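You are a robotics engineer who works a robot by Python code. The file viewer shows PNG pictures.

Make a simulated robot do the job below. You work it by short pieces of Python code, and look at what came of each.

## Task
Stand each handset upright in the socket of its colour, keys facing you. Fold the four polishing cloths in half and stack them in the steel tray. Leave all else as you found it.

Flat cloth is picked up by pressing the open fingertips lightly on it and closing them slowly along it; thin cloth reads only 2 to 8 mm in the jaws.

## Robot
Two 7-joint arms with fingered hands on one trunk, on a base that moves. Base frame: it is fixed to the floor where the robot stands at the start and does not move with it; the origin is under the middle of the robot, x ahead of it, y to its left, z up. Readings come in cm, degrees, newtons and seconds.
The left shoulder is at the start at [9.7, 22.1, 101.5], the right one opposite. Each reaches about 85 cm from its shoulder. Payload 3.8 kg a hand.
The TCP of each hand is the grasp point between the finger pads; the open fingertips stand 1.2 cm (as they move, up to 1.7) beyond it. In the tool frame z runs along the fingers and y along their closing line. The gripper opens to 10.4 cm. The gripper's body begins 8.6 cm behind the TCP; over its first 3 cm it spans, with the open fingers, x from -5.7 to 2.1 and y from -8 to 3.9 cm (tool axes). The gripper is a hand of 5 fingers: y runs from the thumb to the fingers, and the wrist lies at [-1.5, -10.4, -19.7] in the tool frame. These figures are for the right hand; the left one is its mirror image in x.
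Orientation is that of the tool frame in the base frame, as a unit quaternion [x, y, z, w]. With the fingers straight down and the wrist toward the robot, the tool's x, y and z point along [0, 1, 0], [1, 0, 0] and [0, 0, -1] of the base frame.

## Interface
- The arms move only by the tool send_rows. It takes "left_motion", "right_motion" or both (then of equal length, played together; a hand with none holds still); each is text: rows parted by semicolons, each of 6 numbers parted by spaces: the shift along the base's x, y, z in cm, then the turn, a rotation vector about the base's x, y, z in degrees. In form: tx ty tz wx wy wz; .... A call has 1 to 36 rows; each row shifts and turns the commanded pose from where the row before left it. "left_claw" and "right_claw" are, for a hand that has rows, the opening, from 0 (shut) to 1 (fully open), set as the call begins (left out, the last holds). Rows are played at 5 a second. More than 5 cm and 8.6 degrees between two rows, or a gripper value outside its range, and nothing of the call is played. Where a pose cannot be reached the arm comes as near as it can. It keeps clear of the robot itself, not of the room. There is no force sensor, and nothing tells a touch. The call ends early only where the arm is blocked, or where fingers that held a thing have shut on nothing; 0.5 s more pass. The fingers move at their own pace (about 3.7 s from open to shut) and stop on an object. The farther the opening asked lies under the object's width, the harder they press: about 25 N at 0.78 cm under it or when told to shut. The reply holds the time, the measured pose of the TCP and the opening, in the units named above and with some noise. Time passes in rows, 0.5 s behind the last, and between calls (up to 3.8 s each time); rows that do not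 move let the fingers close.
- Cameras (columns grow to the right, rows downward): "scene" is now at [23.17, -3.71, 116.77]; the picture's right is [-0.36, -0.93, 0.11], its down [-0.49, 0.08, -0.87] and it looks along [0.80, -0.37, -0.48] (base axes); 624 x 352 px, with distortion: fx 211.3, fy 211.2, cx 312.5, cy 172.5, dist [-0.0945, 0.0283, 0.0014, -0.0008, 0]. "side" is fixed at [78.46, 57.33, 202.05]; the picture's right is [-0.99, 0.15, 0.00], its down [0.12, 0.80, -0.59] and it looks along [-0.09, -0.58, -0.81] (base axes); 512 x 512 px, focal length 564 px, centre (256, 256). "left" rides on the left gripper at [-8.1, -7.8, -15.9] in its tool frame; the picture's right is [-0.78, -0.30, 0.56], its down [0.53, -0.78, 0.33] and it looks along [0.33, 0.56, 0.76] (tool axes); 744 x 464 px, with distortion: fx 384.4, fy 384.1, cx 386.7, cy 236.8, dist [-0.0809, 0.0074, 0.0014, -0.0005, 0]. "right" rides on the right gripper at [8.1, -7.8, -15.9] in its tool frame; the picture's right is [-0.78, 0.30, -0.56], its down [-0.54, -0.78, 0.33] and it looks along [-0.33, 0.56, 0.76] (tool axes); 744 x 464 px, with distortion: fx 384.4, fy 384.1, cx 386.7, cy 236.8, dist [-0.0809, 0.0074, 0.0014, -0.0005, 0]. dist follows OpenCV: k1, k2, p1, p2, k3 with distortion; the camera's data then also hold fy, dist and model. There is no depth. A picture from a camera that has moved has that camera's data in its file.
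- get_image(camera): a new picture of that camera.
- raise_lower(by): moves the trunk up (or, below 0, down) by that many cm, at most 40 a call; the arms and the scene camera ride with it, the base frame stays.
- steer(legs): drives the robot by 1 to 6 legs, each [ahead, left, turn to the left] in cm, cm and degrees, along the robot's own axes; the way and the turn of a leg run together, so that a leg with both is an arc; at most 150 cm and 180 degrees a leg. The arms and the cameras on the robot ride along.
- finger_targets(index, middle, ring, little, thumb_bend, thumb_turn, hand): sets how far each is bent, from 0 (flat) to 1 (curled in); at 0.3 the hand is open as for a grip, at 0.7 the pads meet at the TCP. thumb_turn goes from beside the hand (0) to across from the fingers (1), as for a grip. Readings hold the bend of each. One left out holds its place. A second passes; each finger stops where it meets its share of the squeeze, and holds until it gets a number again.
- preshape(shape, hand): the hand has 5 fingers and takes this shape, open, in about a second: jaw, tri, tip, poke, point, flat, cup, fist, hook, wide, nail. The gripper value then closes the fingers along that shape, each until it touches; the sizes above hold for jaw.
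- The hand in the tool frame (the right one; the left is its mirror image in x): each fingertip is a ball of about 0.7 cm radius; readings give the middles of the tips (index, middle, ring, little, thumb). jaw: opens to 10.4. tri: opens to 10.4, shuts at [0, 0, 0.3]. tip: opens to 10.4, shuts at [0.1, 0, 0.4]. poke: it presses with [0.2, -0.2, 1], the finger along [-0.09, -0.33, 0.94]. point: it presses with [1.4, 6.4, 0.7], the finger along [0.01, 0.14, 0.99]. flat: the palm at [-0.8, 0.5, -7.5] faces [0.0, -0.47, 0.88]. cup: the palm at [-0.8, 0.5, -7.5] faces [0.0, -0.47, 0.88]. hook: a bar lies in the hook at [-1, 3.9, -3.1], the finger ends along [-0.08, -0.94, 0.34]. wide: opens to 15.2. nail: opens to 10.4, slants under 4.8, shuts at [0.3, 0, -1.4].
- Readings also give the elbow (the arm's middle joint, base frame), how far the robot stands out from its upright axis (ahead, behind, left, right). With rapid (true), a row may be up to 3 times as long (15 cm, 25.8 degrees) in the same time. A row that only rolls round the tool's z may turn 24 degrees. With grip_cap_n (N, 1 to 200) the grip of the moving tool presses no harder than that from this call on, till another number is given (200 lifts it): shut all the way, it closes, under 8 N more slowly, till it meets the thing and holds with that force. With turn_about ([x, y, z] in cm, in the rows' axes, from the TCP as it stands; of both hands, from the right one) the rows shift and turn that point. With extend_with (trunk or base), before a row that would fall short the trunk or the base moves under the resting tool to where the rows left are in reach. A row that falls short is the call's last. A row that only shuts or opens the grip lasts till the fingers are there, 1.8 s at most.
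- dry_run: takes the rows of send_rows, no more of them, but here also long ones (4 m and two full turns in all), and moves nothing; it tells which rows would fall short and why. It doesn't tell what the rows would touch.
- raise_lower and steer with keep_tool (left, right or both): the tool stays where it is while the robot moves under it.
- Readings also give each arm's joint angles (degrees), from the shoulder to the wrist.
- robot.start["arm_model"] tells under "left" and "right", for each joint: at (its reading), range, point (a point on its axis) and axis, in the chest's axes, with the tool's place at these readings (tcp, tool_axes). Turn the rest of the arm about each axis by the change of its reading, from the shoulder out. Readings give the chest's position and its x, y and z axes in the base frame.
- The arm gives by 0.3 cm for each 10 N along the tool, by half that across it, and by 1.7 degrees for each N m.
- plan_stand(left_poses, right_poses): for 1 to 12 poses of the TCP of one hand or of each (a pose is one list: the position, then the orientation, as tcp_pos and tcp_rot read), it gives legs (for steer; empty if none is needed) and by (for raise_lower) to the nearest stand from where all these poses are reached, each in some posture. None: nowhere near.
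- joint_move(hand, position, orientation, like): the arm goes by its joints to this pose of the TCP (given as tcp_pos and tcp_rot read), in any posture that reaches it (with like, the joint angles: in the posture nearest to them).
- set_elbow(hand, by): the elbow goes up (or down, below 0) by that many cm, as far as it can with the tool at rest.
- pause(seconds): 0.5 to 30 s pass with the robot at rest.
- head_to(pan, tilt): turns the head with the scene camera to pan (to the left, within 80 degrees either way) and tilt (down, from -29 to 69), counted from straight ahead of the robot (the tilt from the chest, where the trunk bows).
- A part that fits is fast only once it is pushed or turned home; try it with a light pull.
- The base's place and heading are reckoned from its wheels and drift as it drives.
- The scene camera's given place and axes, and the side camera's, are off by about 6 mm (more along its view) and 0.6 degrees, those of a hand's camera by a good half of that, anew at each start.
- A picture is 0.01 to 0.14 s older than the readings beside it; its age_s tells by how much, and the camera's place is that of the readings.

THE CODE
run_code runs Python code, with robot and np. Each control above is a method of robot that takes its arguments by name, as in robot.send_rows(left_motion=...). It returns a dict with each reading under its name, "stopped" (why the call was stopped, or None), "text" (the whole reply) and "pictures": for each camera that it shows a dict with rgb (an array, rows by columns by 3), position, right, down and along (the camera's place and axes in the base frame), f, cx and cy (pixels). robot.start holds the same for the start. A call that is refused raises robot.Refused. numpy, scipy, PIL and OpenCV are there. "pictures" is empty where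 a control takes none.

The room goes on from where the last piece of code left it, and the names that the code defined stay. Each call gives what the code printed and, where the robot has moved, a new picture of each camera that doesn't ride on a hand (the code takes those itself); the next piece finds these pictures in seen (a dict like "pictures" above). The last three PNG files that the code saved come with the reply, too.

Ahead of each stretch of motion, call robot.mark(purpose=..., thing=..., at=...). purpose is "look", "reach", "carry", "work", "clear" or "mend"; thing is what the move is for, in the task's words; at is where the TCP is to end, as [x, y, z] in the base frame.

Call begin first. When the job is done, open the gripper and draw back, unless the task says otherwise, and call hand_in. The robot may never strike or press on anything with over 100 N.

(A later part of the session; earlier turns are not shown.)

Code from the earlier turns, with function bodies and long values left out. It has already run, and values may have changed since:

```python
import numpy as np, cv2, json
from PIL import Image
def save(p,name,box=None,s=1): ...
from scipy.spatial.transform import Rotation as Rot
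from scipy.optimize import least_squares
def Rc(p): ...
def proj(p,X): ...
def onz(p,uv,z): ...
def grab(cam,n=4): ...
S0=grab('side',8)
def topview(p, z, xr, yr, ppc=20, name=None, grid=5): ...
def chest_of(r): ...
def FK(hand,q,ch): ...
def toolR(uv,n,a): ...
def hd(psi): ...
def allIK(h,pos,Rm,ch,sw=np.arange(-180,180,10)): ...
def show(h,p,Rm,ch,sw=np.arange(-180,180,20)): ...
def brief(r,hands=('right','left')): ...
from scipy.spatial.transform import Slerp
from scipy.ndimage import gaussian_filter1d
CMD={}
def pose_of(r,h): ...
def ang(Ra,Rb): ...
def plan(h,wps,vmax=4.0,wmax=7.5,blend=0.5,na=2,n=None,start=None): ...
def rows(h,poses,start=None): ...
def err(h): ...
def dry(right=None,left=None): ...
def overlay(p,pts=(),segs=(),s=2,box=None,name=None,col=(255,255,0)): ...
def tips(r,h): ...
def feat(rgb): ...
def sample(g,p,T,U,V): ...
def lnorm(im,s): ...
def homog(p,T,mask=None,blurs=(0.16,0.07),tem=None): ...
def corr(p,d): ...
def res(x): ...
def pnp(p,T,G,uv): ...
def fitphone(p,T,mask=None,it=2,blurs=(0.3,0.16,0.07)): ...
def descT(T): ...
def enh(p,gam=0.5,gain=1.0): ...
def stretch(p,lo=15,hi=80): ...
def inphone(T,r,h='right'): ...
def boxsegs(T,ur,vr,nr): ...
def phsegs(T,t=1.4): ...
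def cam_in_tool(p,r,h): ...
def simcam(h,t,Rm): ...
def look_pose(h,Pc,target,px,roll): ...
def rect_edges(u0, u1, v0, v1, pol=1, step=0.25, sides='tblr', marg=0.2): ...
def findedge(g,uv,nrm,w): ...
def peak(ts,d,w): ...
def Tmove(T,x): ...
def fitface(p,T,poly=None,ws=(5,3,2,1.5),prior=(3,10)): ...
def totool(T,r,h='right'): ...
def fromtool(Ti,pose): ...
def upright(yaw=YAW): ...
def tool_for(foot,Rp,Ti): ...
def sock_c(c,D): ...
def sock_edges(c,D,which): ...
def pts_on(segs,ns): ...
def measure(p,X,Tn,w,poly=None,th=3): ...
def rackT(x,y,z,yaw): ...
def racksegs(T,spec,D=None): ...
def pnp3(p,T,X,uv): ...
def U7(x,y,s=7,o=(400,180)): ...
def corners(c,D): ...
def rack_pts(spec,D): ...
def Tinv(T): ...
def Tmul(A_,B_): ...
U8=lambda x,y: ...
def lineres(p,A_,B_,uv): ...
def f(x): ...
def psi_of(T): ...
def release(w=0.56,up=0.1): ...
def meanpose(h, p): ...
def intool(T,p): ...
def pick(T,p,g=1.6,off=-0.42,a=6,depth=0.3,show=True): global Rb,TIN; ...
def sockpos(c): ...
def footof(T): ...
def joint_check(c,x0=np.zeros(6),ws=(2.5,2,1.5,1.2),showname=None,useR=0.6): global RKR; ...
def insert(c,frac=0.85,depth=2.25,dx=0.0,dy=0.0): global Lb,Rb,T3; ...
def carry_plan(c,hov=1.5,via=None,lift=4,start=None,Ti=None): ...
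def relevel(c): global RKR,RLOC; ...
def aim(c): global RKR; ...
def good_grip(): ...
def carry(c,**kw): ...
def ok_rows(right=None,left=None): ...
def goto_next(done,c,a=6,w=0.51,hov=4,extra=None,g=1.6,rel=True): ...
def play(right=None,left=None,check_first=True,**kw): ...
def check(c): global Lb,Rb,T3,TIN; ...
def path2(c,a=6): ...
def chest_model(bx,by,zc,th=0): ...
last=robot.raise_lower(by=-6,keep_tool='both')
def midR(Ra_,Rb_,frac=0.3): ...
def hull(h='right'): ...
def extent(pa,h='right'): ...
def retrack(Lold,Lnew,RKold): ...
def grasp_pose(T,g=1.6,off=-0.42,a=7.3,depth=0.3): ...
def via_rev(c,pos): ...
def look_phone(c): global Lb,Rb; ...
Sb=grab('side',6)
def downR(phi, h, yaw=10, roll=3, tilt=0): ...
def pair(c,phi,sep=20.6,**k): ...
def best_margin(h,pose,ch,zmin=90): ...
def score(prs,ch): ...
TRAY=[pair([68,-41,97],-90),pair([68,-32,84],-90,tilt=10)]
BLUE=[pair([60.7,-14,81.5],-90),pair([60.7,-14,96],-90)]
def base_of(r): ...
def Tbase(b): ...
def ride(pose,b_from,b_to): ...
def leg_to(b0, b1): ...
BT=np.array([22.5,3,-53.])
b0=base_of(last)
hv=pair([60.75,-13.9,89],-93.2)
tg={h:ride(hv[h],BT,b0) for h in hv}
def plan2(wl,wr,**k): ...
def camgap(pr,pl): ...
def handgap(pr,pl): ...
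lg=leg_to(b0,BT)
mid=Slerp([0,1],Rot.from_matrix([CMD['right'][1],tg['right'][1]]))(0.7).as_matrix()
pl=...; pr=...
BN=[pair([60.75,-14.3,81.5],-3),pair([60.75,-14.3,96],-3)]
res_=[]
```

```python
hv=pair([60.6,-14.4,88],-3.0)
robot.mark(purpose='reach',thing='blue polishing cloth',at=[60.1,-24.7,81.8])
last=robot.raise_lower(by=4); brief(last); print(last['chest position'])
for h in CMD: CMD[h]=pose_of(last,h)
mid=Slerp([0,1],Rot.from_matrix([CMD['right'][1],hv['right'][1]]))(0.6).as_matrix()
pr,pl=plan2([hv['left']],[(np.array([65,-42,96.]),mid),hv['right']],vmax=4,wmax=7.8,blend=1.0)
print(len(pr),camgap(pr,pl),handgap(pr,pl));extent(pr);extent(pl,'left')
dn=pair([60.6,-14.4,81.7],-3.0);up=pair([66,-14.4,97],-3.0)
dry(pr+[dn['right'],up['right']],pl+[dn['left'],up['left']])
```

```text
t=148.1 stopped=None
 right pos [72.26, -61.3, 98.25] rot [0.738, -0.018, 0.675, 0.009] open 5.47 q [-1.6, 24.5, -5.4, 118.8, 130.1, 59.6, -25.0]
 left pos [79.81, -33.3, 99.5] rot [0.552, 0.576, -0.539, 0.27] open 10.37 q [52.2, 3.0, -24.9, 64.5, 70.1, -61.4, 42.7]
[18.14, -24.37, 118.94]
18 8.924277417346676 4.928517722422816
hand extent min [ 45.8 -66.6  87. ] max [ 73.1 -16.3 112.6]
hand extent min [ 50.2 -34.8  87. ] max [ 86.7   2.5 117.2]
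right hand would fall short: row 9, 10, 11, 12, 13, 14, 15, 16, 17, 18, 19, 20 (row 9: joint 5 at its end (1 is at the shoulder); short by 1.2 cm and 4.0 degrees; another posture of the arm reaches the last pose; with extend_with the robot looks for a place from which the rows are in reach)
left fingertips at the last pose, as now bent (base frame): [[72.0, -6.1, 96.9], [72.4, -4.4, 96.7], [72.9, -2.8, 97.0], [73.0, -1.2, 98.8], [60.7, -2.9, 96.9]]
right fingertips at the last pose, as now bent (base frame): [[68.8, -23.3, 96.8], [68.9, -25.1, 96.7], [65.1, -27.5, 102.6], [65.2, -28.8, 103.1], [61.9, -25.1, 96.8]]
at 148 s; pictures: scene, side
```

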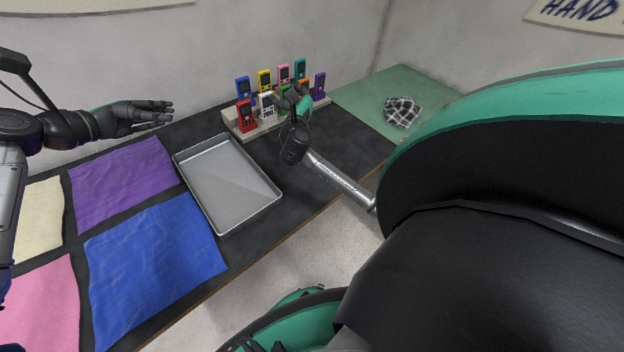

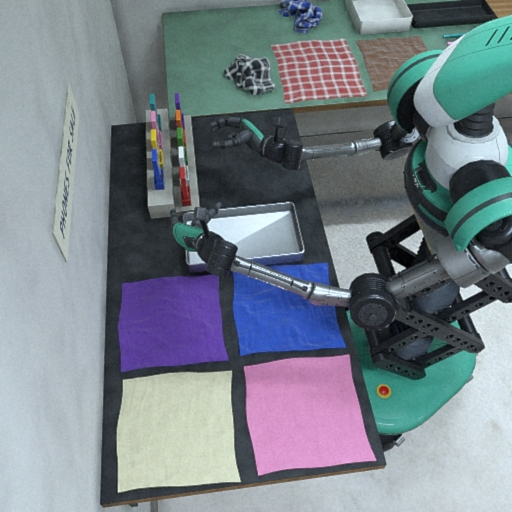

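```python
ch=chest_of(last); q0=np.array(last['right_joint angles'])
show('right',*hv['right'],ch,np.arange(-150,1,15));print();show('left',*hv['left'],ch,np.arange(-150,1,15))
for sw_ in(-60,-75,-90):
    c=[q for s,q,m,e in allIK('right',*hv['right'],ch,[sw_]) if q[5]<0]
    if not c: continue
    q1=min(c,key=lambda q:np.abs(q-q0).sum())
    w=[FK('right',q0+(q1-q0)*s,ch)[:2] for s in(.2,.4,.6,.8)]
    print(sw_,q1.round(),[p.round().tolist() for p,_ in w])
    pr,pl=plan2([hv['left']],w+[hv['right']],vmax=4.3,wmax=7.8,blend=0.6)
    print(len(pr),camgap(pr,pl),handgap(pr,pl));extent(pr);print(robot.dry_run(right_motion=rows('right',pr+[dn['right'],up['right']]),left_motion=rows('left',pl+[dn['left'],up['left']]))['text'].split('\n')[0])
```

```text
-150 [ 135.    3. -145.  123.   48.  -41.  135.] 2 [ 46. -46. 135.]
    -150 [ 135.    3. -145.  123. -132.   41.  -45.] 2 [ 46. -46. 135.]
    -135 [ 126.   14. -137.  123.   48.  -50.  123.] 10 [ 48. -51. 131.]
    -135 [ 126.   14. -137.  123. -132.   50.  -57.] 10 [ 48. -51. 131.]
    -120 [ 116.   23. -128.  123.   46.  -59.  113.] 19 [ 49. -56. 126.]
    -120 [ 116.   23. -128.  123. -134.   59.  -67.] 19 [ 49. -56. 126.]
    -105 [ 103.   30. -116.  123.   42.  -68.  103.] 21 [ 49. -59. 120.]
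    -105 [ 103.   30. -116.  123. -138.   68.  -77.] 21 [ 49. -59. 120.]
    -90 [  87.   35. -102.  123.   37.  -76.   93.] 21 [ 48. -61. 114.]
    -90 [  87.   35. -102.  123. -143.   76.  -87.] 21 [ 48. -61. 114.]
    -75 [ 70.  36. -86. 123.  30. -83.  82.] 21 [ 45. -61. 108.]
    -75 [  70.   36.  -86.  123. -150.   83.  -98.] 14 [ 45. -61. 108.]
    -60 [ 54.  33. -71. 123.  23. -88.  71.] 21 [ 42. -60. 102.]
    -60 [  54.   33.  -71.  123. -157.   88. -109.] 7 [ 42. -60. 102.]
    -45 [ 40.  27. -58. 123.  15. -92.  59.] 21 [ 39. -57.  97.]
    -30 [ 28.  19. -47. 123.   6. -95.  47.] 20 [ 35. -54.  93.]
    -15 [ 18.   9. -39. 123.  -4. -95.  35.] 20 [ 31. -49.  91.]
    0 [ 10.  -3. -32. 123. -13. -93.  22.] 20 [ 27. -43.  90.]

    -135 [-37. 134.  13. 130.  30. -27. 103.] 13 [ 38.  18. 132.]
    -135 [ -37.  134.   13.  130. -150.   27.  -77.] 13 [ 38.  18. 132.]
    -120 [-44. 121.  23. 130.  40. -35.  83.] 14 [ 36.  22. 127.]
    -120 [ -44.  121.   23.  130. -140.   35.  -97.] 14 [ 36.  22. 127.]
    -105 [ 117.   71. -134.  130.   44.  -44.   67.] 13 [ 33.  25. 121.]
    -105 [ 117.   71. -134.  130. -136.   44. -113.] 13 [ 33.  25. 121.]
    -105 [-63. 109.  46. 130.  44. -44.  67.] 3 [ 33.  25. 121.]
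    -105 [ -63.  109.   46.  130. -136.   44. -113.] 3 [ 33.  25. 121.]
    -90 [ 68.  76. -82. 130.  44. -53.  55.] 14 [ 31.  25. 114.]
    -90 [  68.   76.  -82.  130. -136.   53. -125.] 14 [ 31.  25. 114.]
    -75 [ 27.  68. -38. 130.  43. -61.  44.] 14 [ 29.  24. 108.]
    -75 [  27.   68.  -38.  130. -137.   61. -136.] 14 [ 29.  24. 108.]
    -60 [ 13.  56. -20. 130.  40. -70.  33.] 14 [ 27.  21. 102.]
    -60 [  13.   56.  -20.  130. -141.   70. -147.] 14 [ 27.  21. 102.]
    -45 [  7.  42. -11. 130.  35. -78.  23.] 14 [25. 17. 97.]
    -45 [   7.   42.  -11.  130. -145.   78. -157.] 14 [25. 17. 97.]
    -30 [  4.  28.  -5. 130.  29. -85.  11.] 14 [24. 11. 93.]
    -30 [   4.   28.   -5.  130. -151.   85. -169.] 3 [24. 11. 93.]
    -15 [  4.  14.   0. 130.  22. -90.  -0.] 14 [24.  5. 90.]
    0 [  5.  -0.   5. 130.  13. -94. -12.] 14 [24. -2. 89.]
-60 [ 54.  33. -71. 123.  23. -88.  71.] [[74.0, -41.0, 112.0], [66.0, -21.0, 114.0], [58.0, -12.0, 105.0], [56.0, -14.0, 93.0]]
28 8.924277417346676 0.3914641340266818
hand extent min [ 47.1 -66.2  87. ] max [ 77.3  -9.3 118.5]
right hand would fall short: row 23, 24, 25, 26, 27, 28, 29, 30 (row 23: joint 3, 5 at its end (1 is at the shoulder); short by 0.8 cm and 3.0 degrees; another posture of the arm reaches the last pose; with extend_with the robot looks for a place from which the rows are in reach)
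-75 [ 70.  36. -86. 123.  30. -83.  82.] [[74.0, -39.0, 114.0], [64.0, -19.0, 117.0], [55.0, -9.0, 107.0], [53.0, -13.0, 93.0]]
30 8.872750033621186 0.8336384463421209
hand extent min [ 46.5 -66.2  87. ] max [ 77.4  -6.6 120.6]
right hand would fall short: row 25, 26, 27, 28, 29, 30, 31, 32 (row 25: joint 3, 5 at its end (1 is at the shoulder); short by 0.8 cm and 2.0 degrees; another posture of the arm reaches the last pose; with extend_with the robot looks for a place from which the rows are in reach)
-90 [  87.   35. -102.  123.   37.  -76.   93.] [[74.0, -37.0, 115.0], [62.0, -16.0, 119.0], [51.0, -7.0, 109.0], [51.0, -11.0, 94.0]]
32 8.805062442099915 0.9550228096155168
hand extent min [ 45.5 -66.2  87. ] max [ 77.4  -3.8 122.8]
right hand would fall short: row 28, 29, 30, 31, 32, 33, 34 (row 28: joint 3, 5 at its end (1 is at the shoulder); short by 3.3 cm and 8.0 degrees; another posture of the arm reaches the last pose; with extend_with the robot looks for a place from which the rows are in reach)
at 148 s; pictures: scene, side
```

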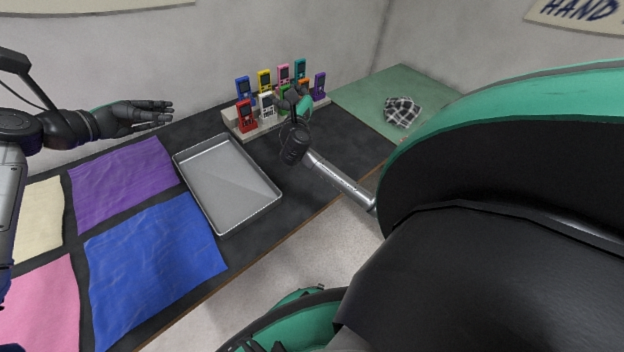

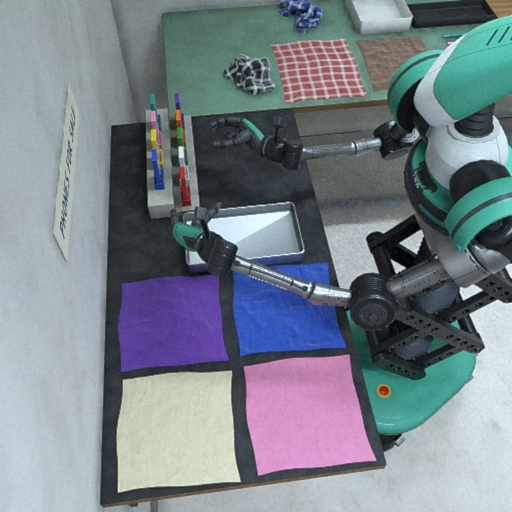

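```python
R0_=CMD['right'][1];cands=[]
rev=toolR(hd(173),[0,0,1],7)
for pv in([66,-60,98],[64,-52,98],[62,-62,98]):
  for fr in(0.2,0.45,0.7):
    M=midR(R0_,rev,fr)
    pr,pl=plan2([hv['left']],[(np.array(pv,float),M),hv['right']],vmax=4.3,wmax=7.8,blend=0.8)
    t_=robot.dry_run(right_motion=rows('right',pr+[dn['right'],up['right']]),left_motion=rows('left',pl+[dn['left'],up['left']]))['text'].split('\n')[0]
    print(pv,fr,len(pr),round(handgap(pr,pl),1),t_[:90])
    if 'every' in t_:cands.append((len(pr),pv,fr,pr,pl))
```

```text
[66, -60, 98] 0.2 23 4.9 every row is in reach
[66, -60, 98] 0.45 24 4.9 right hand would fall short: row 18, 19, 20, 21, 22, 23, 24, 25, 26 (row 18: joint 2, 5 at
[66, -60, 98] 0.7 25 4.9 right hand would fall short: row 18, 19, 20, 21, 22, 23, 24, 25, 26, 27 (row 18: joint 2, 
[64, -52, 98] 0.2 21 4.9 right hand would fall short: row 17, 18, 19, 20, 21, 22, 23 (row 17: joint 2, 5 at its end
[64, -52, 98] 0.45 22 4.9 right hand would fall short: row 17, 18, 19, 20, 21, 22, 23, 24 (row 17: joint 2, 5 at its
[64, -52, 98] 0.7 23 4.9 right hand would fall short: row 16, 17, 18, 19, 20, 21, 22, 23, 24, 25 (row 16: joint 2, 
[62, -62, 98] 0.2 23 4.9 every row is in reach
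[62, -62, 98] 0.45 24 4.9 right hand would fall short: row 19, 20, 21, 22, 23, 24, 25, 26 (row 19: joint 2, 5 at its
[62, -62, 98] 0.7 25 4.9 right hand would fall short: row 18, 19, 20, 21, 22, 23, 24, 25, 26, 27 (row 18: joint 2,
at 148 s; pictures: scene, side
```

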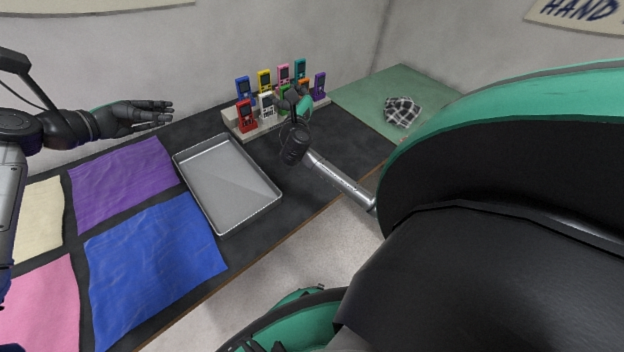

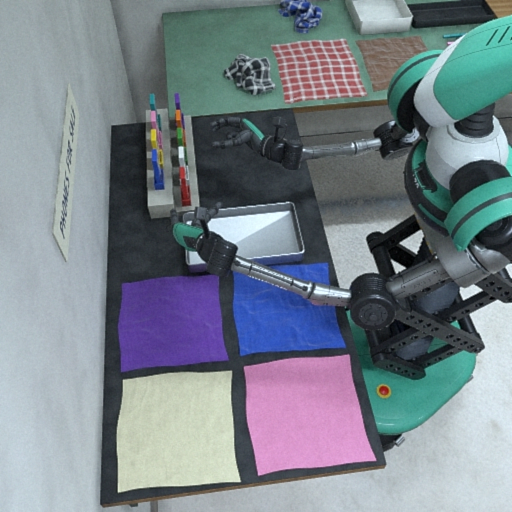

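```python
last=robot.preshape(shape='tri',hand='left')
M=midR(R0_,rev,0.17)
pr,pl=plan2([hv['left']],[(np.array([63,-62,98.]),M),hv['right']],vmax=4.3,wmax=7.8,blend=0.8)
extent(pr)
play(pr,pl,rc=0.4,lc=0.4)
print(last['right_elbow'],last['left_elbow'],last['right_fingertips'],last['left_fingertips'])
Rb=grab('right',4);Lb=grab('left',4)
Image.fromarray(np.hstack([Lb['rgb'],Rb['rgb']])).save('a.png')
Image.fromarray(np.hstack([topview(q_,80.8,(44,78),(-32,4),20,grid=2) for q_ in(Lb,Rb)])).save('b.png')
```

```text
hand extent min [ 43.7 -71.4  87. ] max [ 73.  -16.3 110.2]
t=155.1 right 23 rows; at [60.07, -24.74, 88.04] err [ 0.01 -0.05  0.04] [0.3 0.1 0.1] open 4.15 q [ 30.  21. -49. 123.   8. -94.  50.]
t=155.1 left 23 rows; at [61.04, -4.12, 88.15] err [-0.1  -0.01  0.15] [-0.4 -0.1  0.1] open 4.22 q [ 17.  62. -26. 130.  42. -66.  38.]
[35.51, -54.71, 93.71] [27.31, 23.01, 104.61] [[0.92, 2.84, 0.45], [-0.89, 2.81, 0.35], [-2.52, -0.7, -5.51], [-3.57, -0.83, -6.14], [0.01, -2.95, 0.26]] [[-0.91, 2.74, 0.42], [0.84, 2.76, 0.38], [2.51, -0.71, -5.43], [3.66, -0.78, -6.2], [0.01, -2.96, 0.32]]
at 155 s; pictures: scene, side, a.png, b.png
```

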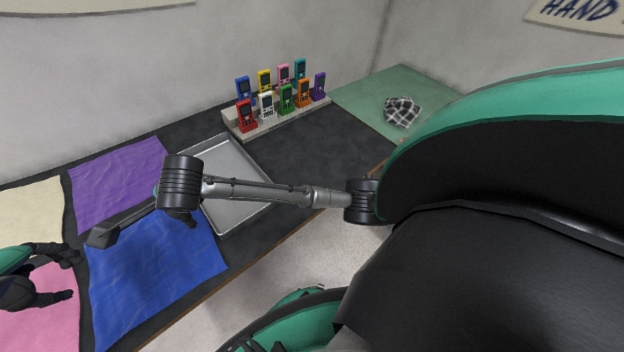

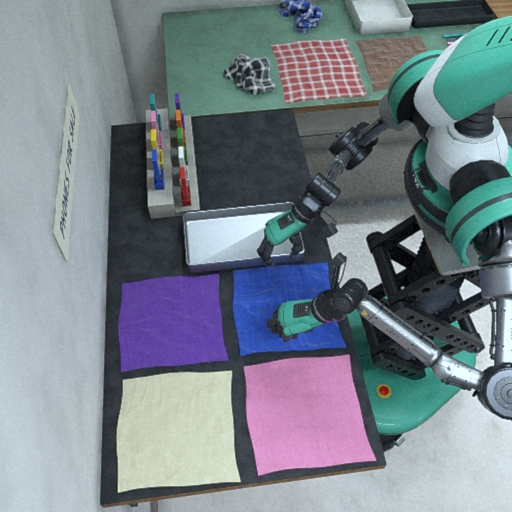

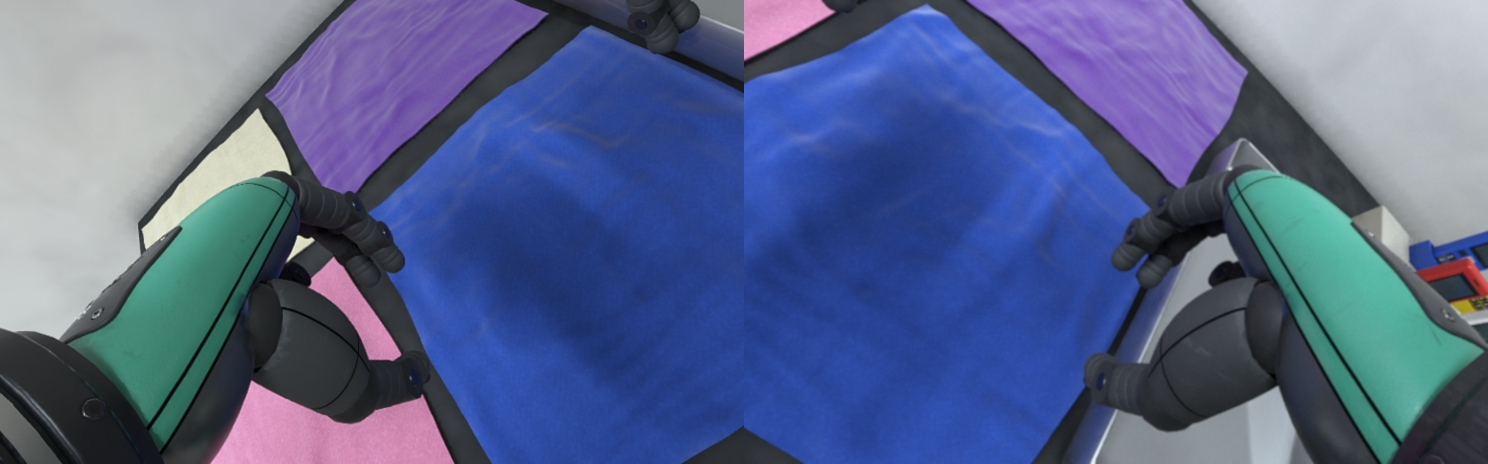

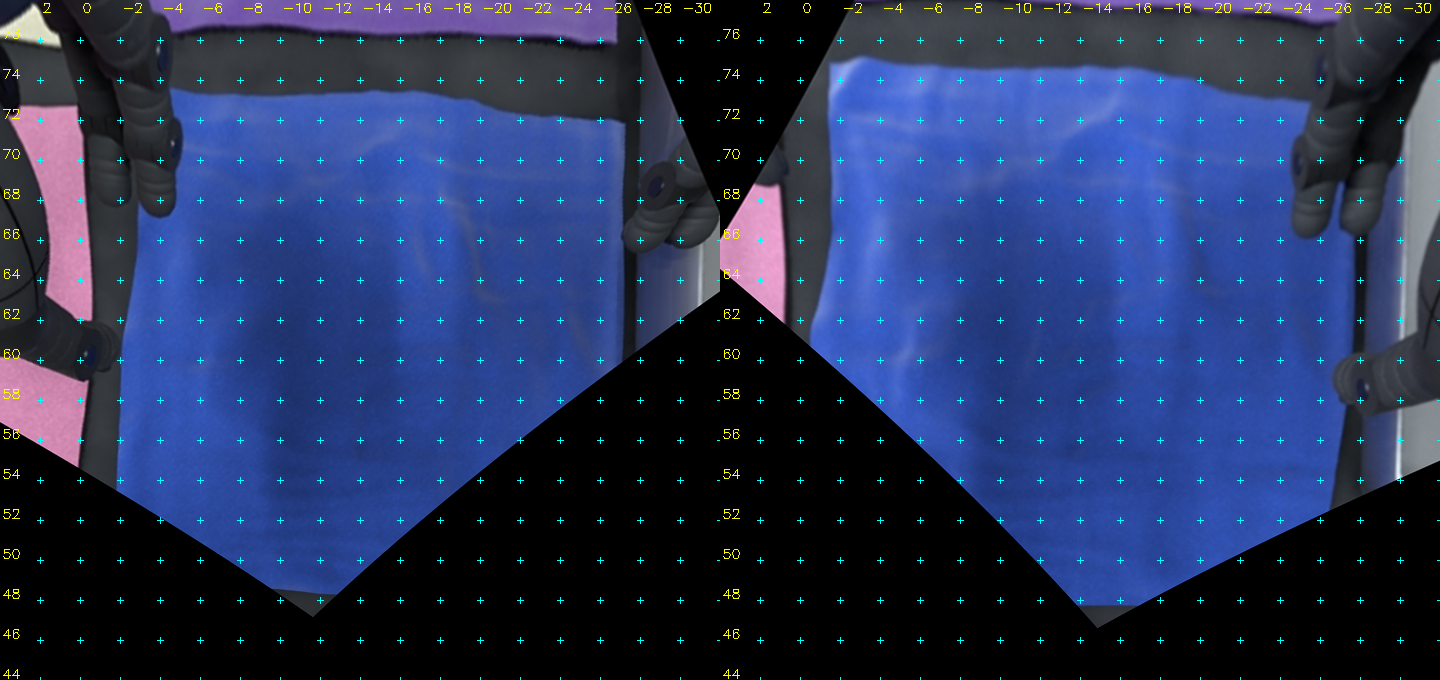

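```python
ZC=80.8
Sfull=grab('side',8)
def cloth_outline(p,seed,ppc=12):
    xr=(44,106);yr=(-30,29)
    im=topview(p,ZC,xr,yr,ppc,grid=0).astype(np.float32)
    i,j=int((xr[1]-seed[0])*ppc),int((yr[1]-seed[1])*ppc); col=np.median(im[i-20:i+20,j-20:j+20].reshape(-1,3),0); bg=np.array([48,50,56.])
    t=((im-bg)@(col-bg))/((col-bg)@(col-bg)); t=cv2.GaussianBlur(t,(0,0),1.2)
    m=(t>0.5)&(np.linalg.norm(im-bg-t[...,None]*(col-bg),axis=2)<45)
    box=np.zeros_like(m);k=int(14*ppc);box[max(0,i-k):i+k,max(0,j-k):j+k]=1
    n,lab=cv2.connectedComponents(cv2.morphologyEx((m&box).astype(np.uint8),cv2.MORPH_OPEN,np.ones((3,3))))
    c=max(cv2.findContours((lab==lab[i,j]).astype(np.uint8),cv2.RETR_EXTERNAL,cv2.CHAIN_APPROX_NONE)[0],key=len)[:,0].astype(float)
    c=gaussian_filter1d(c,2,axis=0,mode='wrap'); W=np.c_[xr[1]-c[:,1]/ppc,yr[1]-c[:,0]/ppc,np.full(len(c),ZC)]
    return W
OUT={'blue':cloth_outline(Sb if False else seen['side'],(66,-14))}
OUT={c:cloth_outline(S0,s) for c,s in(('blue',(60.5,-14.2)),('pink',(60.7,13.3)),('purple',(88.4,-14.5)),('cream',(88.8,12.5)))}
CORN={'blue':[(48.0,-0.7),(46.8,-25.7),(71.9,-26.9),(73.3,-2.4)],'pink':[(48.1,26.1),(47.6,1.1),(72.8,0.4),(73.2,25.3)],'purple':[(76.1,-1.6),(75.6,-26.6),(100.6,-27.2),(101,-2.4)],'cream':[(76.9,25.9),(75.6,1.0),(100.7,-0.5),(101.9,24.3)]}
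def outline_pts(c):
    W=OUT[c];Tn=np.roll(W,-4,0)-np.roll(W,4,0);Tn/=np.linalg.norm(Tn,axis=1)[:,None]
    ok=np.min([np.linalg.norm(W[:,:2]-k,axis=1) for k in CORN[c]],0)>0.7
    if c=='blue': ok&=~((W[:,0]<55)&(W[:,1]<-8.5)&(W[:,1]>-22.5))
    return W[ok][::6],Tn[ok][::6]
HANDP={'right':np.array([(330,360),(360,345),(368,250),(385,215),(430,180),(480,160),(530,165),(744,330),(744,464),(330,464)],np.float32)}
HANDP['left']=np.array([(773-a-0,b) for a,b in HANDP['right']],np.float32);HANDP['left'][HANDP['left'][:,0]<40,0]=-5
def register(p,h,cl,x0=np.zeros(6),ws=(22,14,8,4,2),name=None,T0=None):
    # returns the transform side-camera world -> this hand's told frame
    X,Tn=map(np.vstack,zip(*[outline_pts(c) for c in cl])); piv=OUT[cl[0]].mean(0); xx=np.array(x0,float)
    cen=np.vstack([np.tile(OUT[c].mean(0),(len(outline_pts(c)[0]),1)) for c in cl])
    def TT(x):
        Rm=Rot.from_rotvec(np.radians(x[3:])).as_matrix();T_=(piv+x[:3]-Rm@piv,Rm); return Tmul(T0,T_) if T0 else T_
    rgb=p['rgb'].astype(np.float32); g=rgb.max(2)+1.0*(rgb.max(2)-rgb.min(2))
    for w in ws:
        T_=TT(xx);Xw=T_[0]+X@T_[1].T;uv=proj(p,Xw);tg=proj(p,Xw+.05*Tn@T_[1].T)-uv;tg/=np.linalg.norm(tg,axis=1)[:,None];n=np.c_[-tg[:,1],tg[:,0]]
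        inw=cen-X;inw-=Tn*(inw*Tn).sum(1)[:,None];inw/=np.linalg.norm(inw,axis=1)[:,None]
        n*=np.sign(((proj(p,Xw+.1*inw@T_[1].T)-uv)*n).sum(1))[:,None]
        ts,d=findedge(g,uv,n,w);t,st=peak(ts,d,w);cz=(Xw-p['position'])@Rc(p).T
        ok=(st>12)&(uv[:,0]>4)&(uv[:,0]<740)&(uv[:,1]>4)&(uv[:,1]<460)&(cz[:,2]>0)&(np.hypot(cz[:,0],cz[:,1])<1.5*cz[:,2])
        ok&=np.array([cv2.pointPolygonTest(HANDP[h],(float(a),float(b)),True)<-3 for a,b in np.nan_to_num(uv)])
        m=uv+t[:,None]*n; wt=np.clip(cz[:,2]/35,0.5,1.2)
        f=lambda x:np.r_[(((proj(p,TT(x)[0]+X@TT(x)[1].T)-m)*n).sum(1)*wt)[ok],(x-x0)*[.5,.5,.5,.7,.7,.7]]
        s=least_squares(f,xx,loss='cauchy',f_scale=max(0.8,w/4));xx=s.x
    T_=TT(xx); tp=meanpose(h,p); tw=Tmul(Tinv(T_),tp)
    print(h,'corr',xx,'n',ok.sum(),'med',np.median(np.abs(s.fun)).round(2),'| TCP told',tp[0],'true',tw[0])
    return T_,overlay(p,[(q,0.08) for q in (T_[0]+X@T_[1].T)[ok]],s=1)
REG={}
REG['left'],i1=register(Lb,'left',['blue','purple','pink']);REG['right'],i2=register(Rb,'right',['blue','purple','pink'],x0=np.array([0.3,0.3,0.3,0,-1.5,0]))
Image.fromarray(np.hstack([i1,i2])).save('a.png')
```

```text
left corr [ 0.02 -0.61 -0.08  0.26 -0.5   0.29] n 183 med 0.43 | TCP told [61.08 -4.1  88.16] true [61.18 -3.46 88.18]
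right corr [-0.02 -0.54  1.06  1.31 -1.02 -0.28] n 161 med 0.38 | TCP told [ 60.1  -24.72  88.04] true [ 60.28 -24.04  87.21]
at 155 s; pictures: a.png
```

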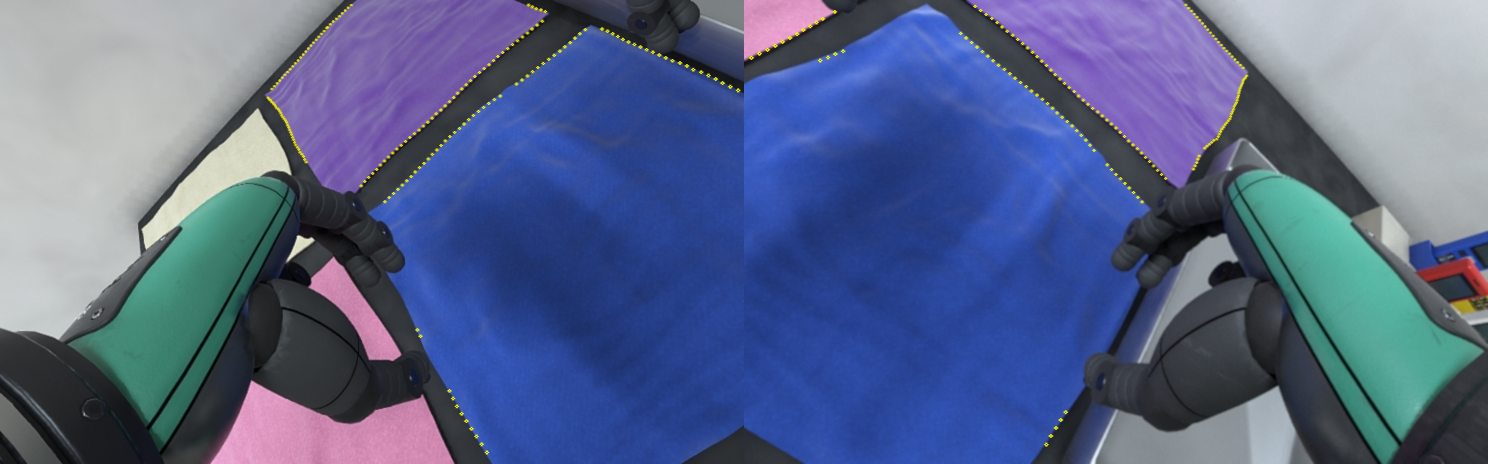

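```python
def told(h,Xtrue): return REG[h][0]+REG[h][1]@np.array(Xtrue,float)
def avgerr(h,n=4):
    p=grab(h,n); return (meanpose(h,p)[0]-CMD[h][0]),p
tr=told('right',[59.75,-24.0,ZC+1.15]);tl=told('left',[60.8,-3.9,ZC+1.15]);print(tr,tl)
pr,pl=plan2([(tl+[0,0,2],None),(tl,None)],[(tr+[0,0,2],None),(tr,None)],vmax=1.6,na=2,blend=.3)
play(pr,pl)
er,Rb=avgerr('right');el,Lb=avgerr('left');print(er,el,last['right_fingertips'],last['left_fingertips'])
i1=overlay(enh(Lb,.7),[(X,.7) for X in tips(last,'left')[[0,1,4]]],s=2.6,box=(250,170,530,464));i2=overlay(enh(Rb,.7),[(X,.7) for X in tips(last,'right')[[0,1,4]]],s=2.6,box=(250,170,530,464))
Image.fromarray(np.hstack([i1,i2])).save('a.png')
Image.fromarray(np.hstack([Lb['rgb'],Rb['rgb']])).save('b.png')
```

```text
[ 59.66 -24.56  82.77] [60.76 -4.51 81.92]
t=156.6 right 6 rows; at [59.68, -24.63, 82.88] err [ 0.02 -0.07  0.11] [0.3 0.1 0.1] open 4.15 q [ 26.  23. -52. 120.   4. -86.  52.]
t=156.6 left 6 rows; at [60.71, -4.54, 81.99] err [-0.05 -0.03  0.07] [-0.3  0.   0.1] open 4.22 q [ 12.  59. -30. 126.  33. -59.  38.]
[ 0.04 -0.08  0.08] [-0.04 -0.02  0.09] [[0.92, 2.84, 0.45], [-0.89, 2.81, 0.35], [-2.52, -0.7, -5.51], [-3.57, -0.83, -6.14], [0.01, -2.95, 0.26]] [[-0.91, 2.74, 0.42], [0.84, 2.76, 0.38], [2.51, -0.71, -5.43], [3.66, -0.78, -6.2], [0.01, -2.96, 0.32]]
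at 157 s; pictures: scene, side, a.png, b.png
```

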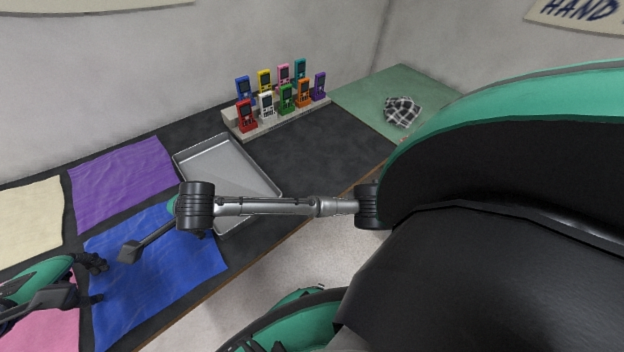

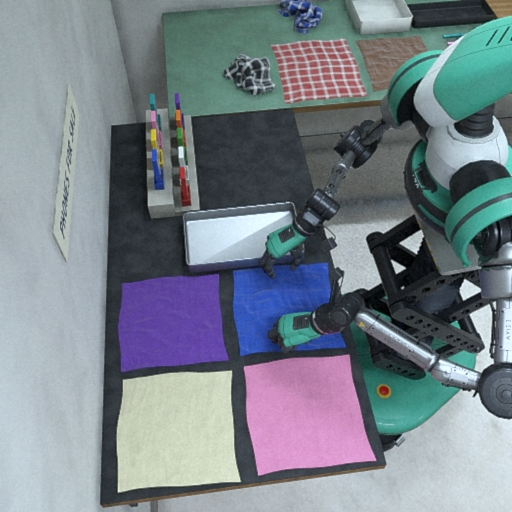

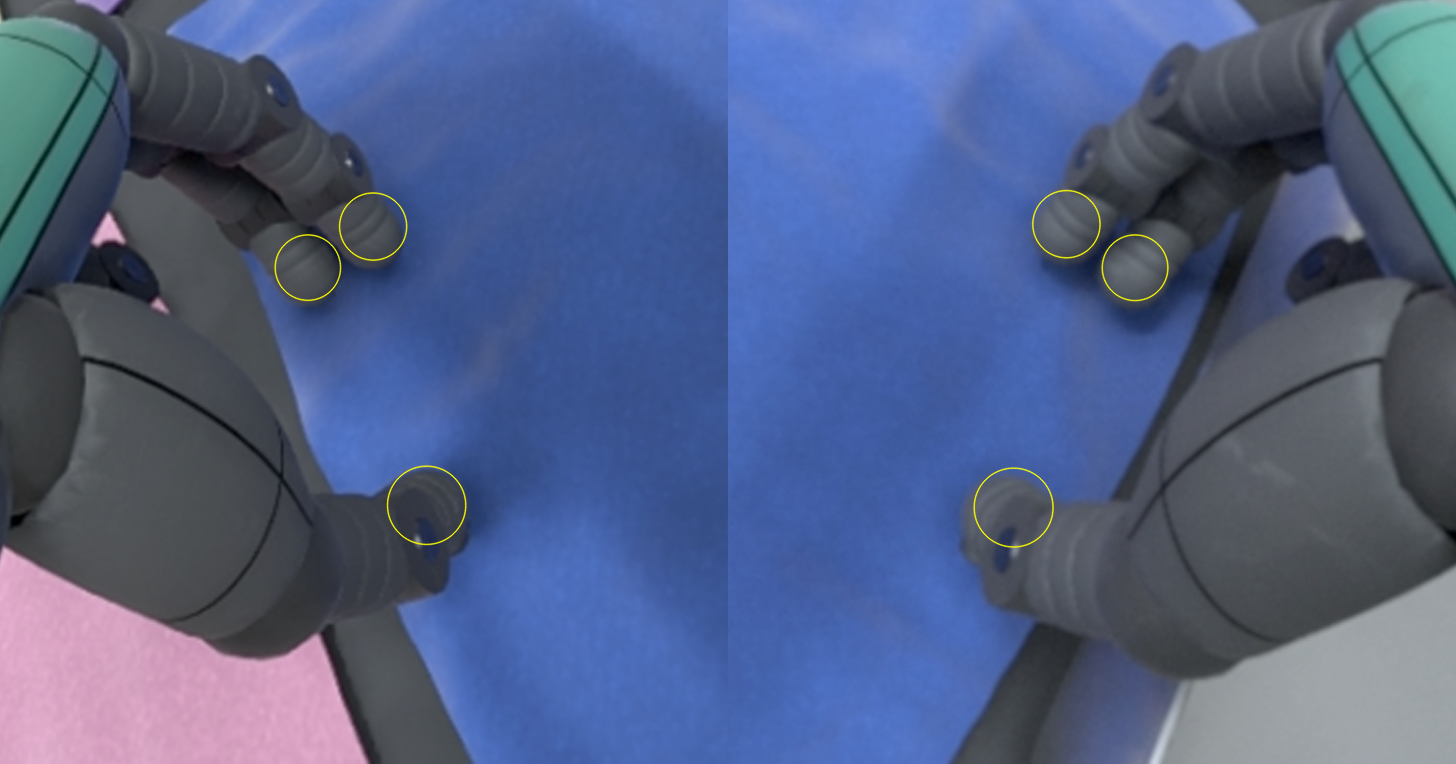

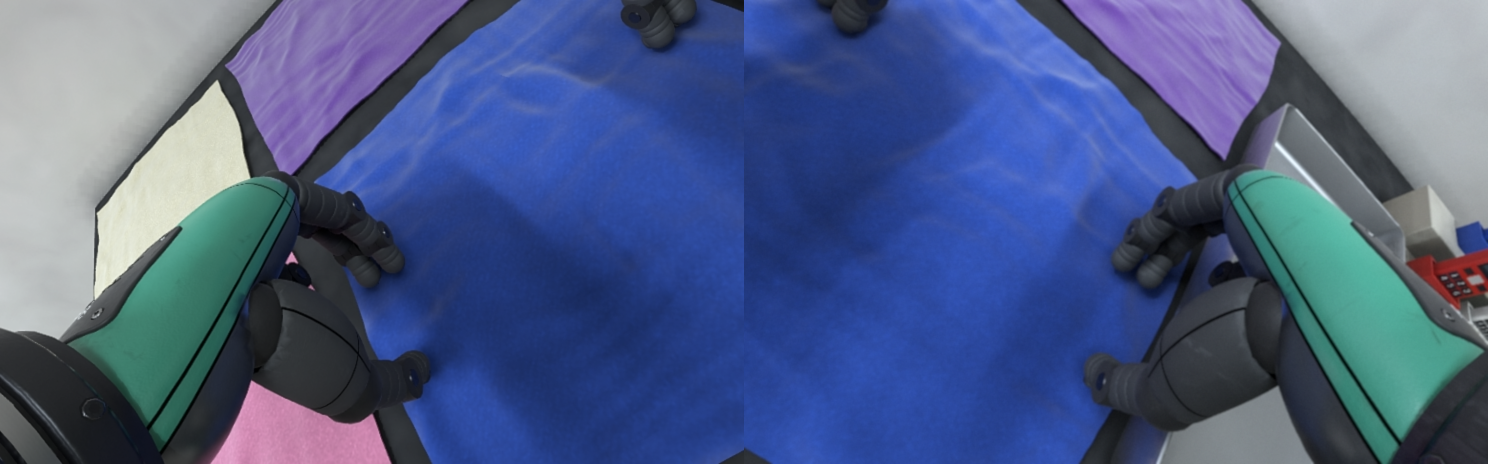

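```python
def press(dr,dl,n=1):
    pr=[(CMD['right'][0]-[0,0,dr*(k+1)/n],CMD['right'][1]) for k in range(n)];pl=[(CMD['left'][0]-[0,0,dl*(k+1)/n],CMD['left'][1]) for k in range(n)]
    play(pr,pl,quiet=True,check_first=False)
    global Rb,Lb
    er,Rb=avgerr('right');el,Lb=avgerr('left')
    print('cmd z %.2f %.2f'%(CMD['right'][0][2],CMD['left'][0][2]),'err',er,el,err('right')[1],err('left')[1],'open',last['right_opening'],last['left_opening'],last['right_bend'],last['left_bend'])
    return er[2],el[2]
def tipview(name='a.png'):
    i1=overlay(enh(Lb,.7),s=2.6,box=(250,170,530,464));i2=overlay(enh(Rb,.7),s=2.6,box=(250,170,530,464))
    Image.fromarray(np.hstack([i1,i2])).save(name)
a_,b_=press(0.45,0.4)
if a_<0.2 or b_<0.2: a_,b_=press(0.35*(a_<0.2),0.35*(b_<0.2))
tipview()
```

```text
cmd z 82.32 81.52 err [ 0.02 -0.03  0.09] [-0.03 -0.01  0.14] [0.3 0.1 0.1] [-0.3 -0.1  0.1] open 4.15 4.22 [0.54, 0.54, 0.95, 0.96, 0.54, 1.0] [0.54, 0.54, 0.95, 0.96, 0.54, 1.0]
cmd z 81.97 81.17 err [ 0.06 -0.03  0.1 ] [-0.01  0.    0.14] [0.3 0.1 0.1] [-0.3  0.   0.1] open 4.15 4.22 [0.54, 0.54, 0.95, 0.96, 0.54, 1.0] [0.54, 0.54, 0.95, 0.96, 0.54, 1.0]
at 158 s; pictures: scene, side, a.png
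```

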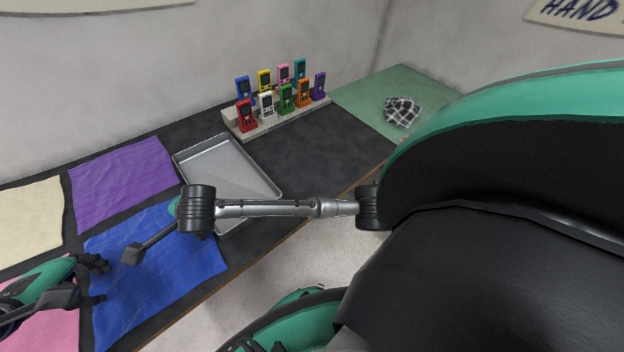

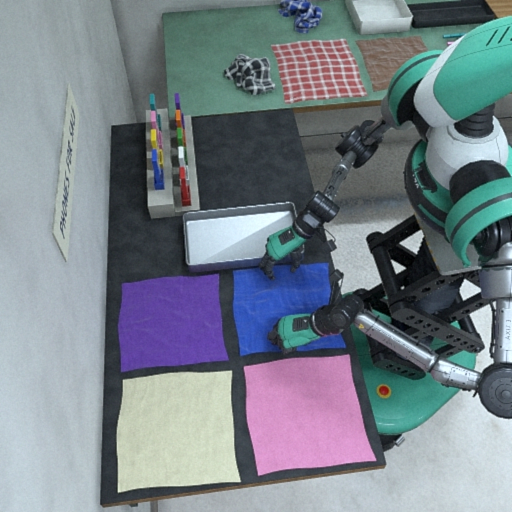

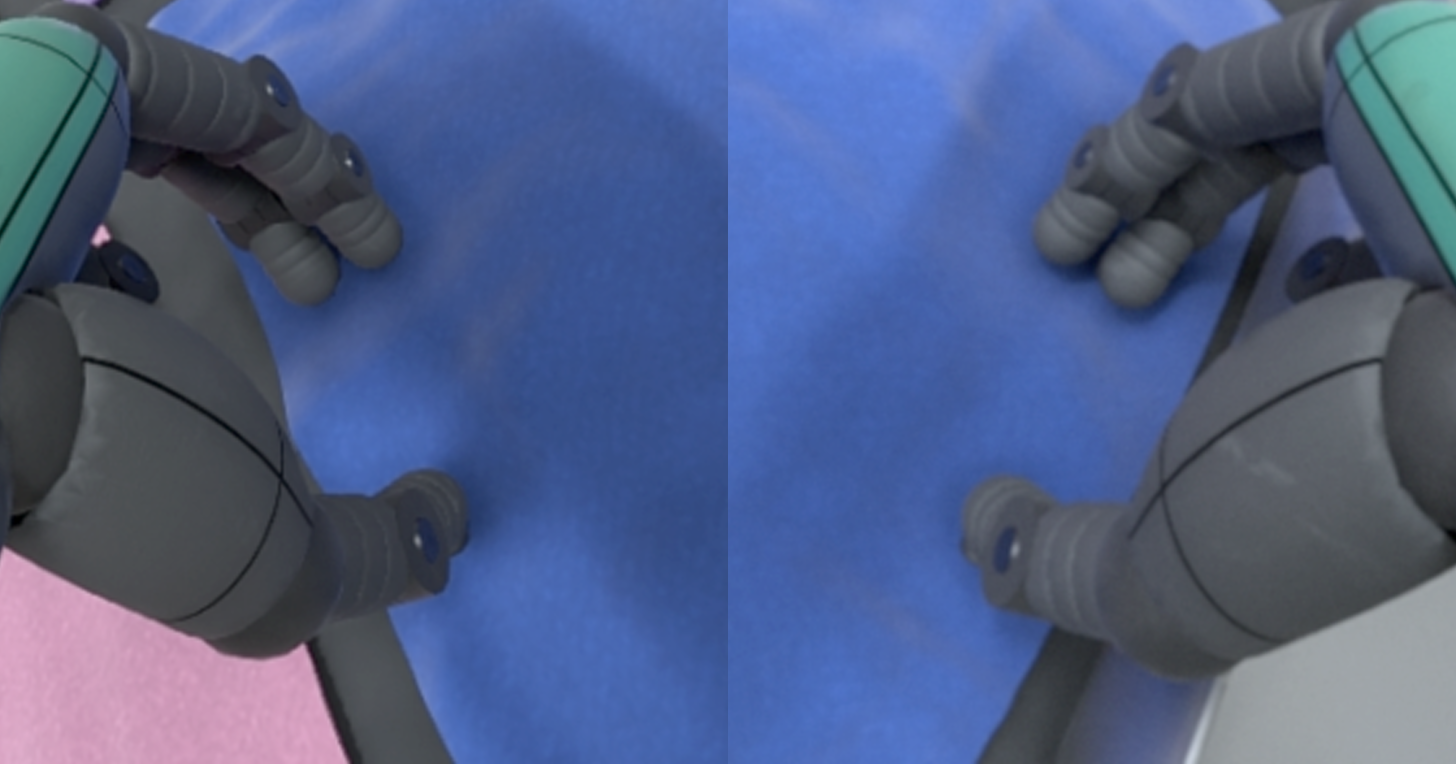

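```python
a_,b_=0.1,0.14
for k in range(3):
    if a_>=0.2 and b_>=0.24: break
    a_,b_=press(0.35*(a_<0.2),0.35*(b_<0.24))
tipview()
```

```text
cmd z 81.62 80.82 err [ 0.09 -0.02  0.3 ] [ 0.04 -0.02  0.4 ] [ 0.4 -0.2  0.1] [-0.4 -0.4  0.1] open 4.18 4.22 [0.54, 0.55, 0.95, 0.96, 0.54, 1.0] [0.54, 0.54, 0.95, 0.96, 0.53, 1.0]
at 158 s; pictures: scene, side, a.png
```

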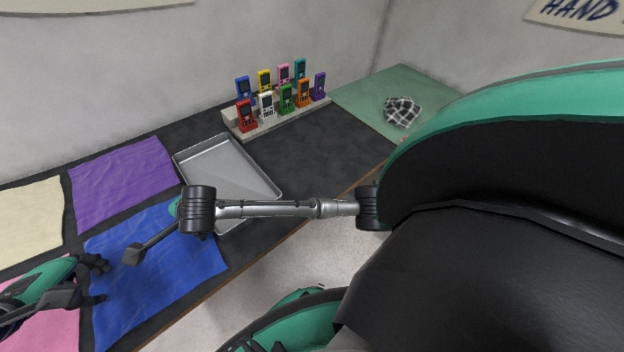

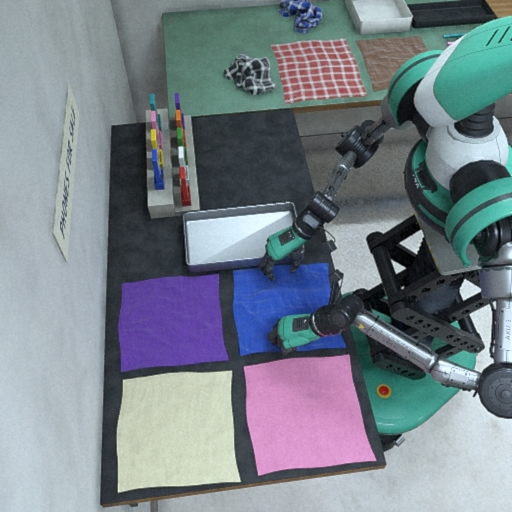

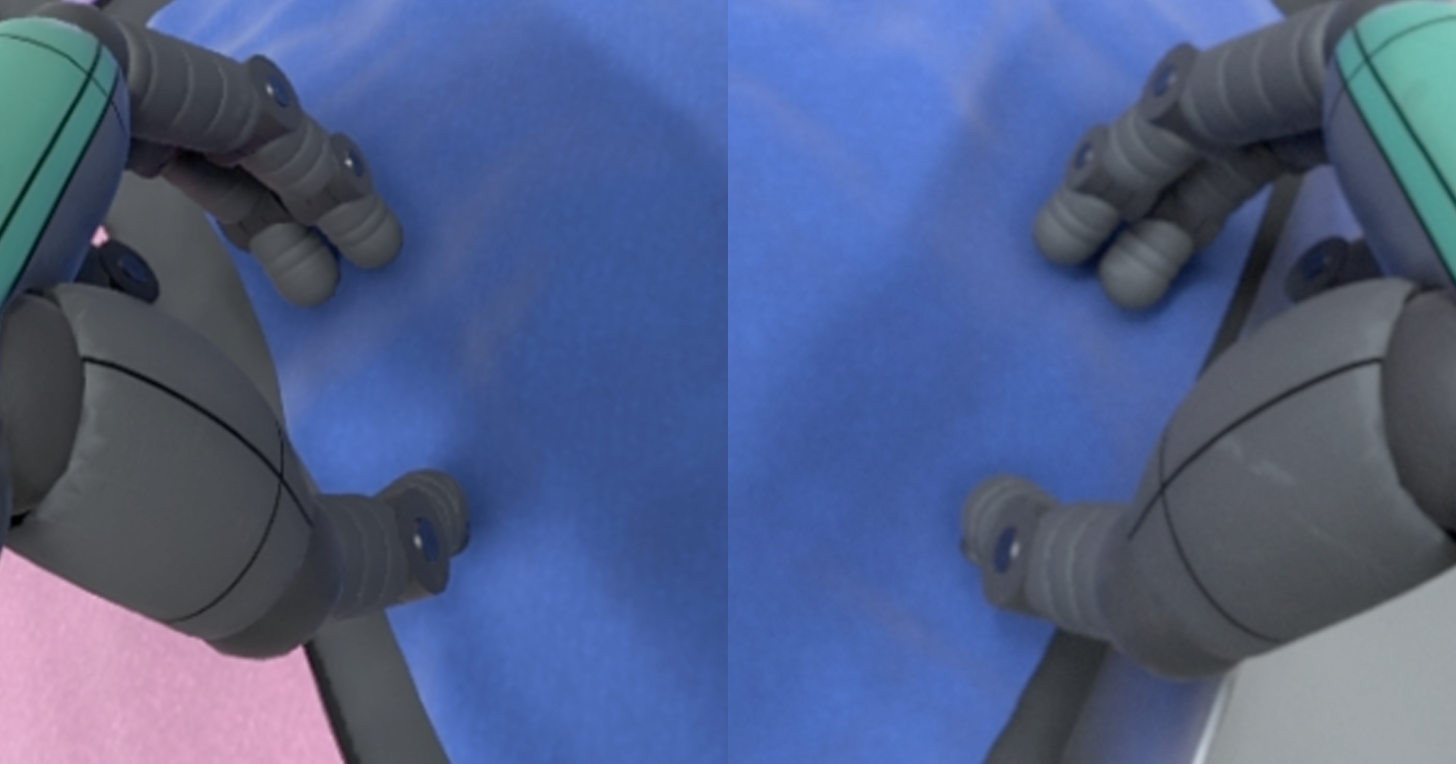

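```python
robot.mark(purpose='work',thing='blue polishing cloth',at=CMD['right'][0].round(1).tolist())
hold=lambda h,n:[CMD[h]]*n
play(hold('right',10),hold('left',10),rc=0,lc=0,grip_cap_n=7,check_first=False)
print(last['right_fingertips'],last['left_fingertips'])
er,Rb=avgerr('right');el,Lb=avgerr('left');print(er,el)
tipview();Image.fromarray(np.hstack([Lb['rgb'],Rb['rgb']])).save('b.png')
```

```text
t=161.2 right 10 rows; at [59.61, -24.56, 81.83] err [-0.05  0.    0.21] [0.3 0.1 0.1] open 0.27 q [ 26.  23. -53. 118.   4. -84.  53.]
t=161.2 left 10 rows; at [60.71, -4.59, 81.26] err [-0.05 -0.08  0.44] [-0.4 -0.4  0. ] open 0.51 q [ 12.  58. -31. 125.  32. -58.  38.]
STOPPED: stopped in row 1 (left hand): the held thing left the tool; the commanded pose is now the measured one
[[0.88, 0.02, 0.23], [-0.85, 2.35, 0.32], [-2.51, -0.7, -6.15], [-3.61, -0.67, -6.75], [-0.24, 0.06, 0.13]] [[-0.88, -0.11, 0.25], [0.86, 2.63, 0.41], [2.51, -0.71, -5.43], [3.47, -0.85, -6.19], [-0.01, -0.87, 0.36]]
[ 0.03 -0.    0.03] [0.01 0.01 0.  ]
at 161 s; pictures: scene, side, a.png, b.png
```

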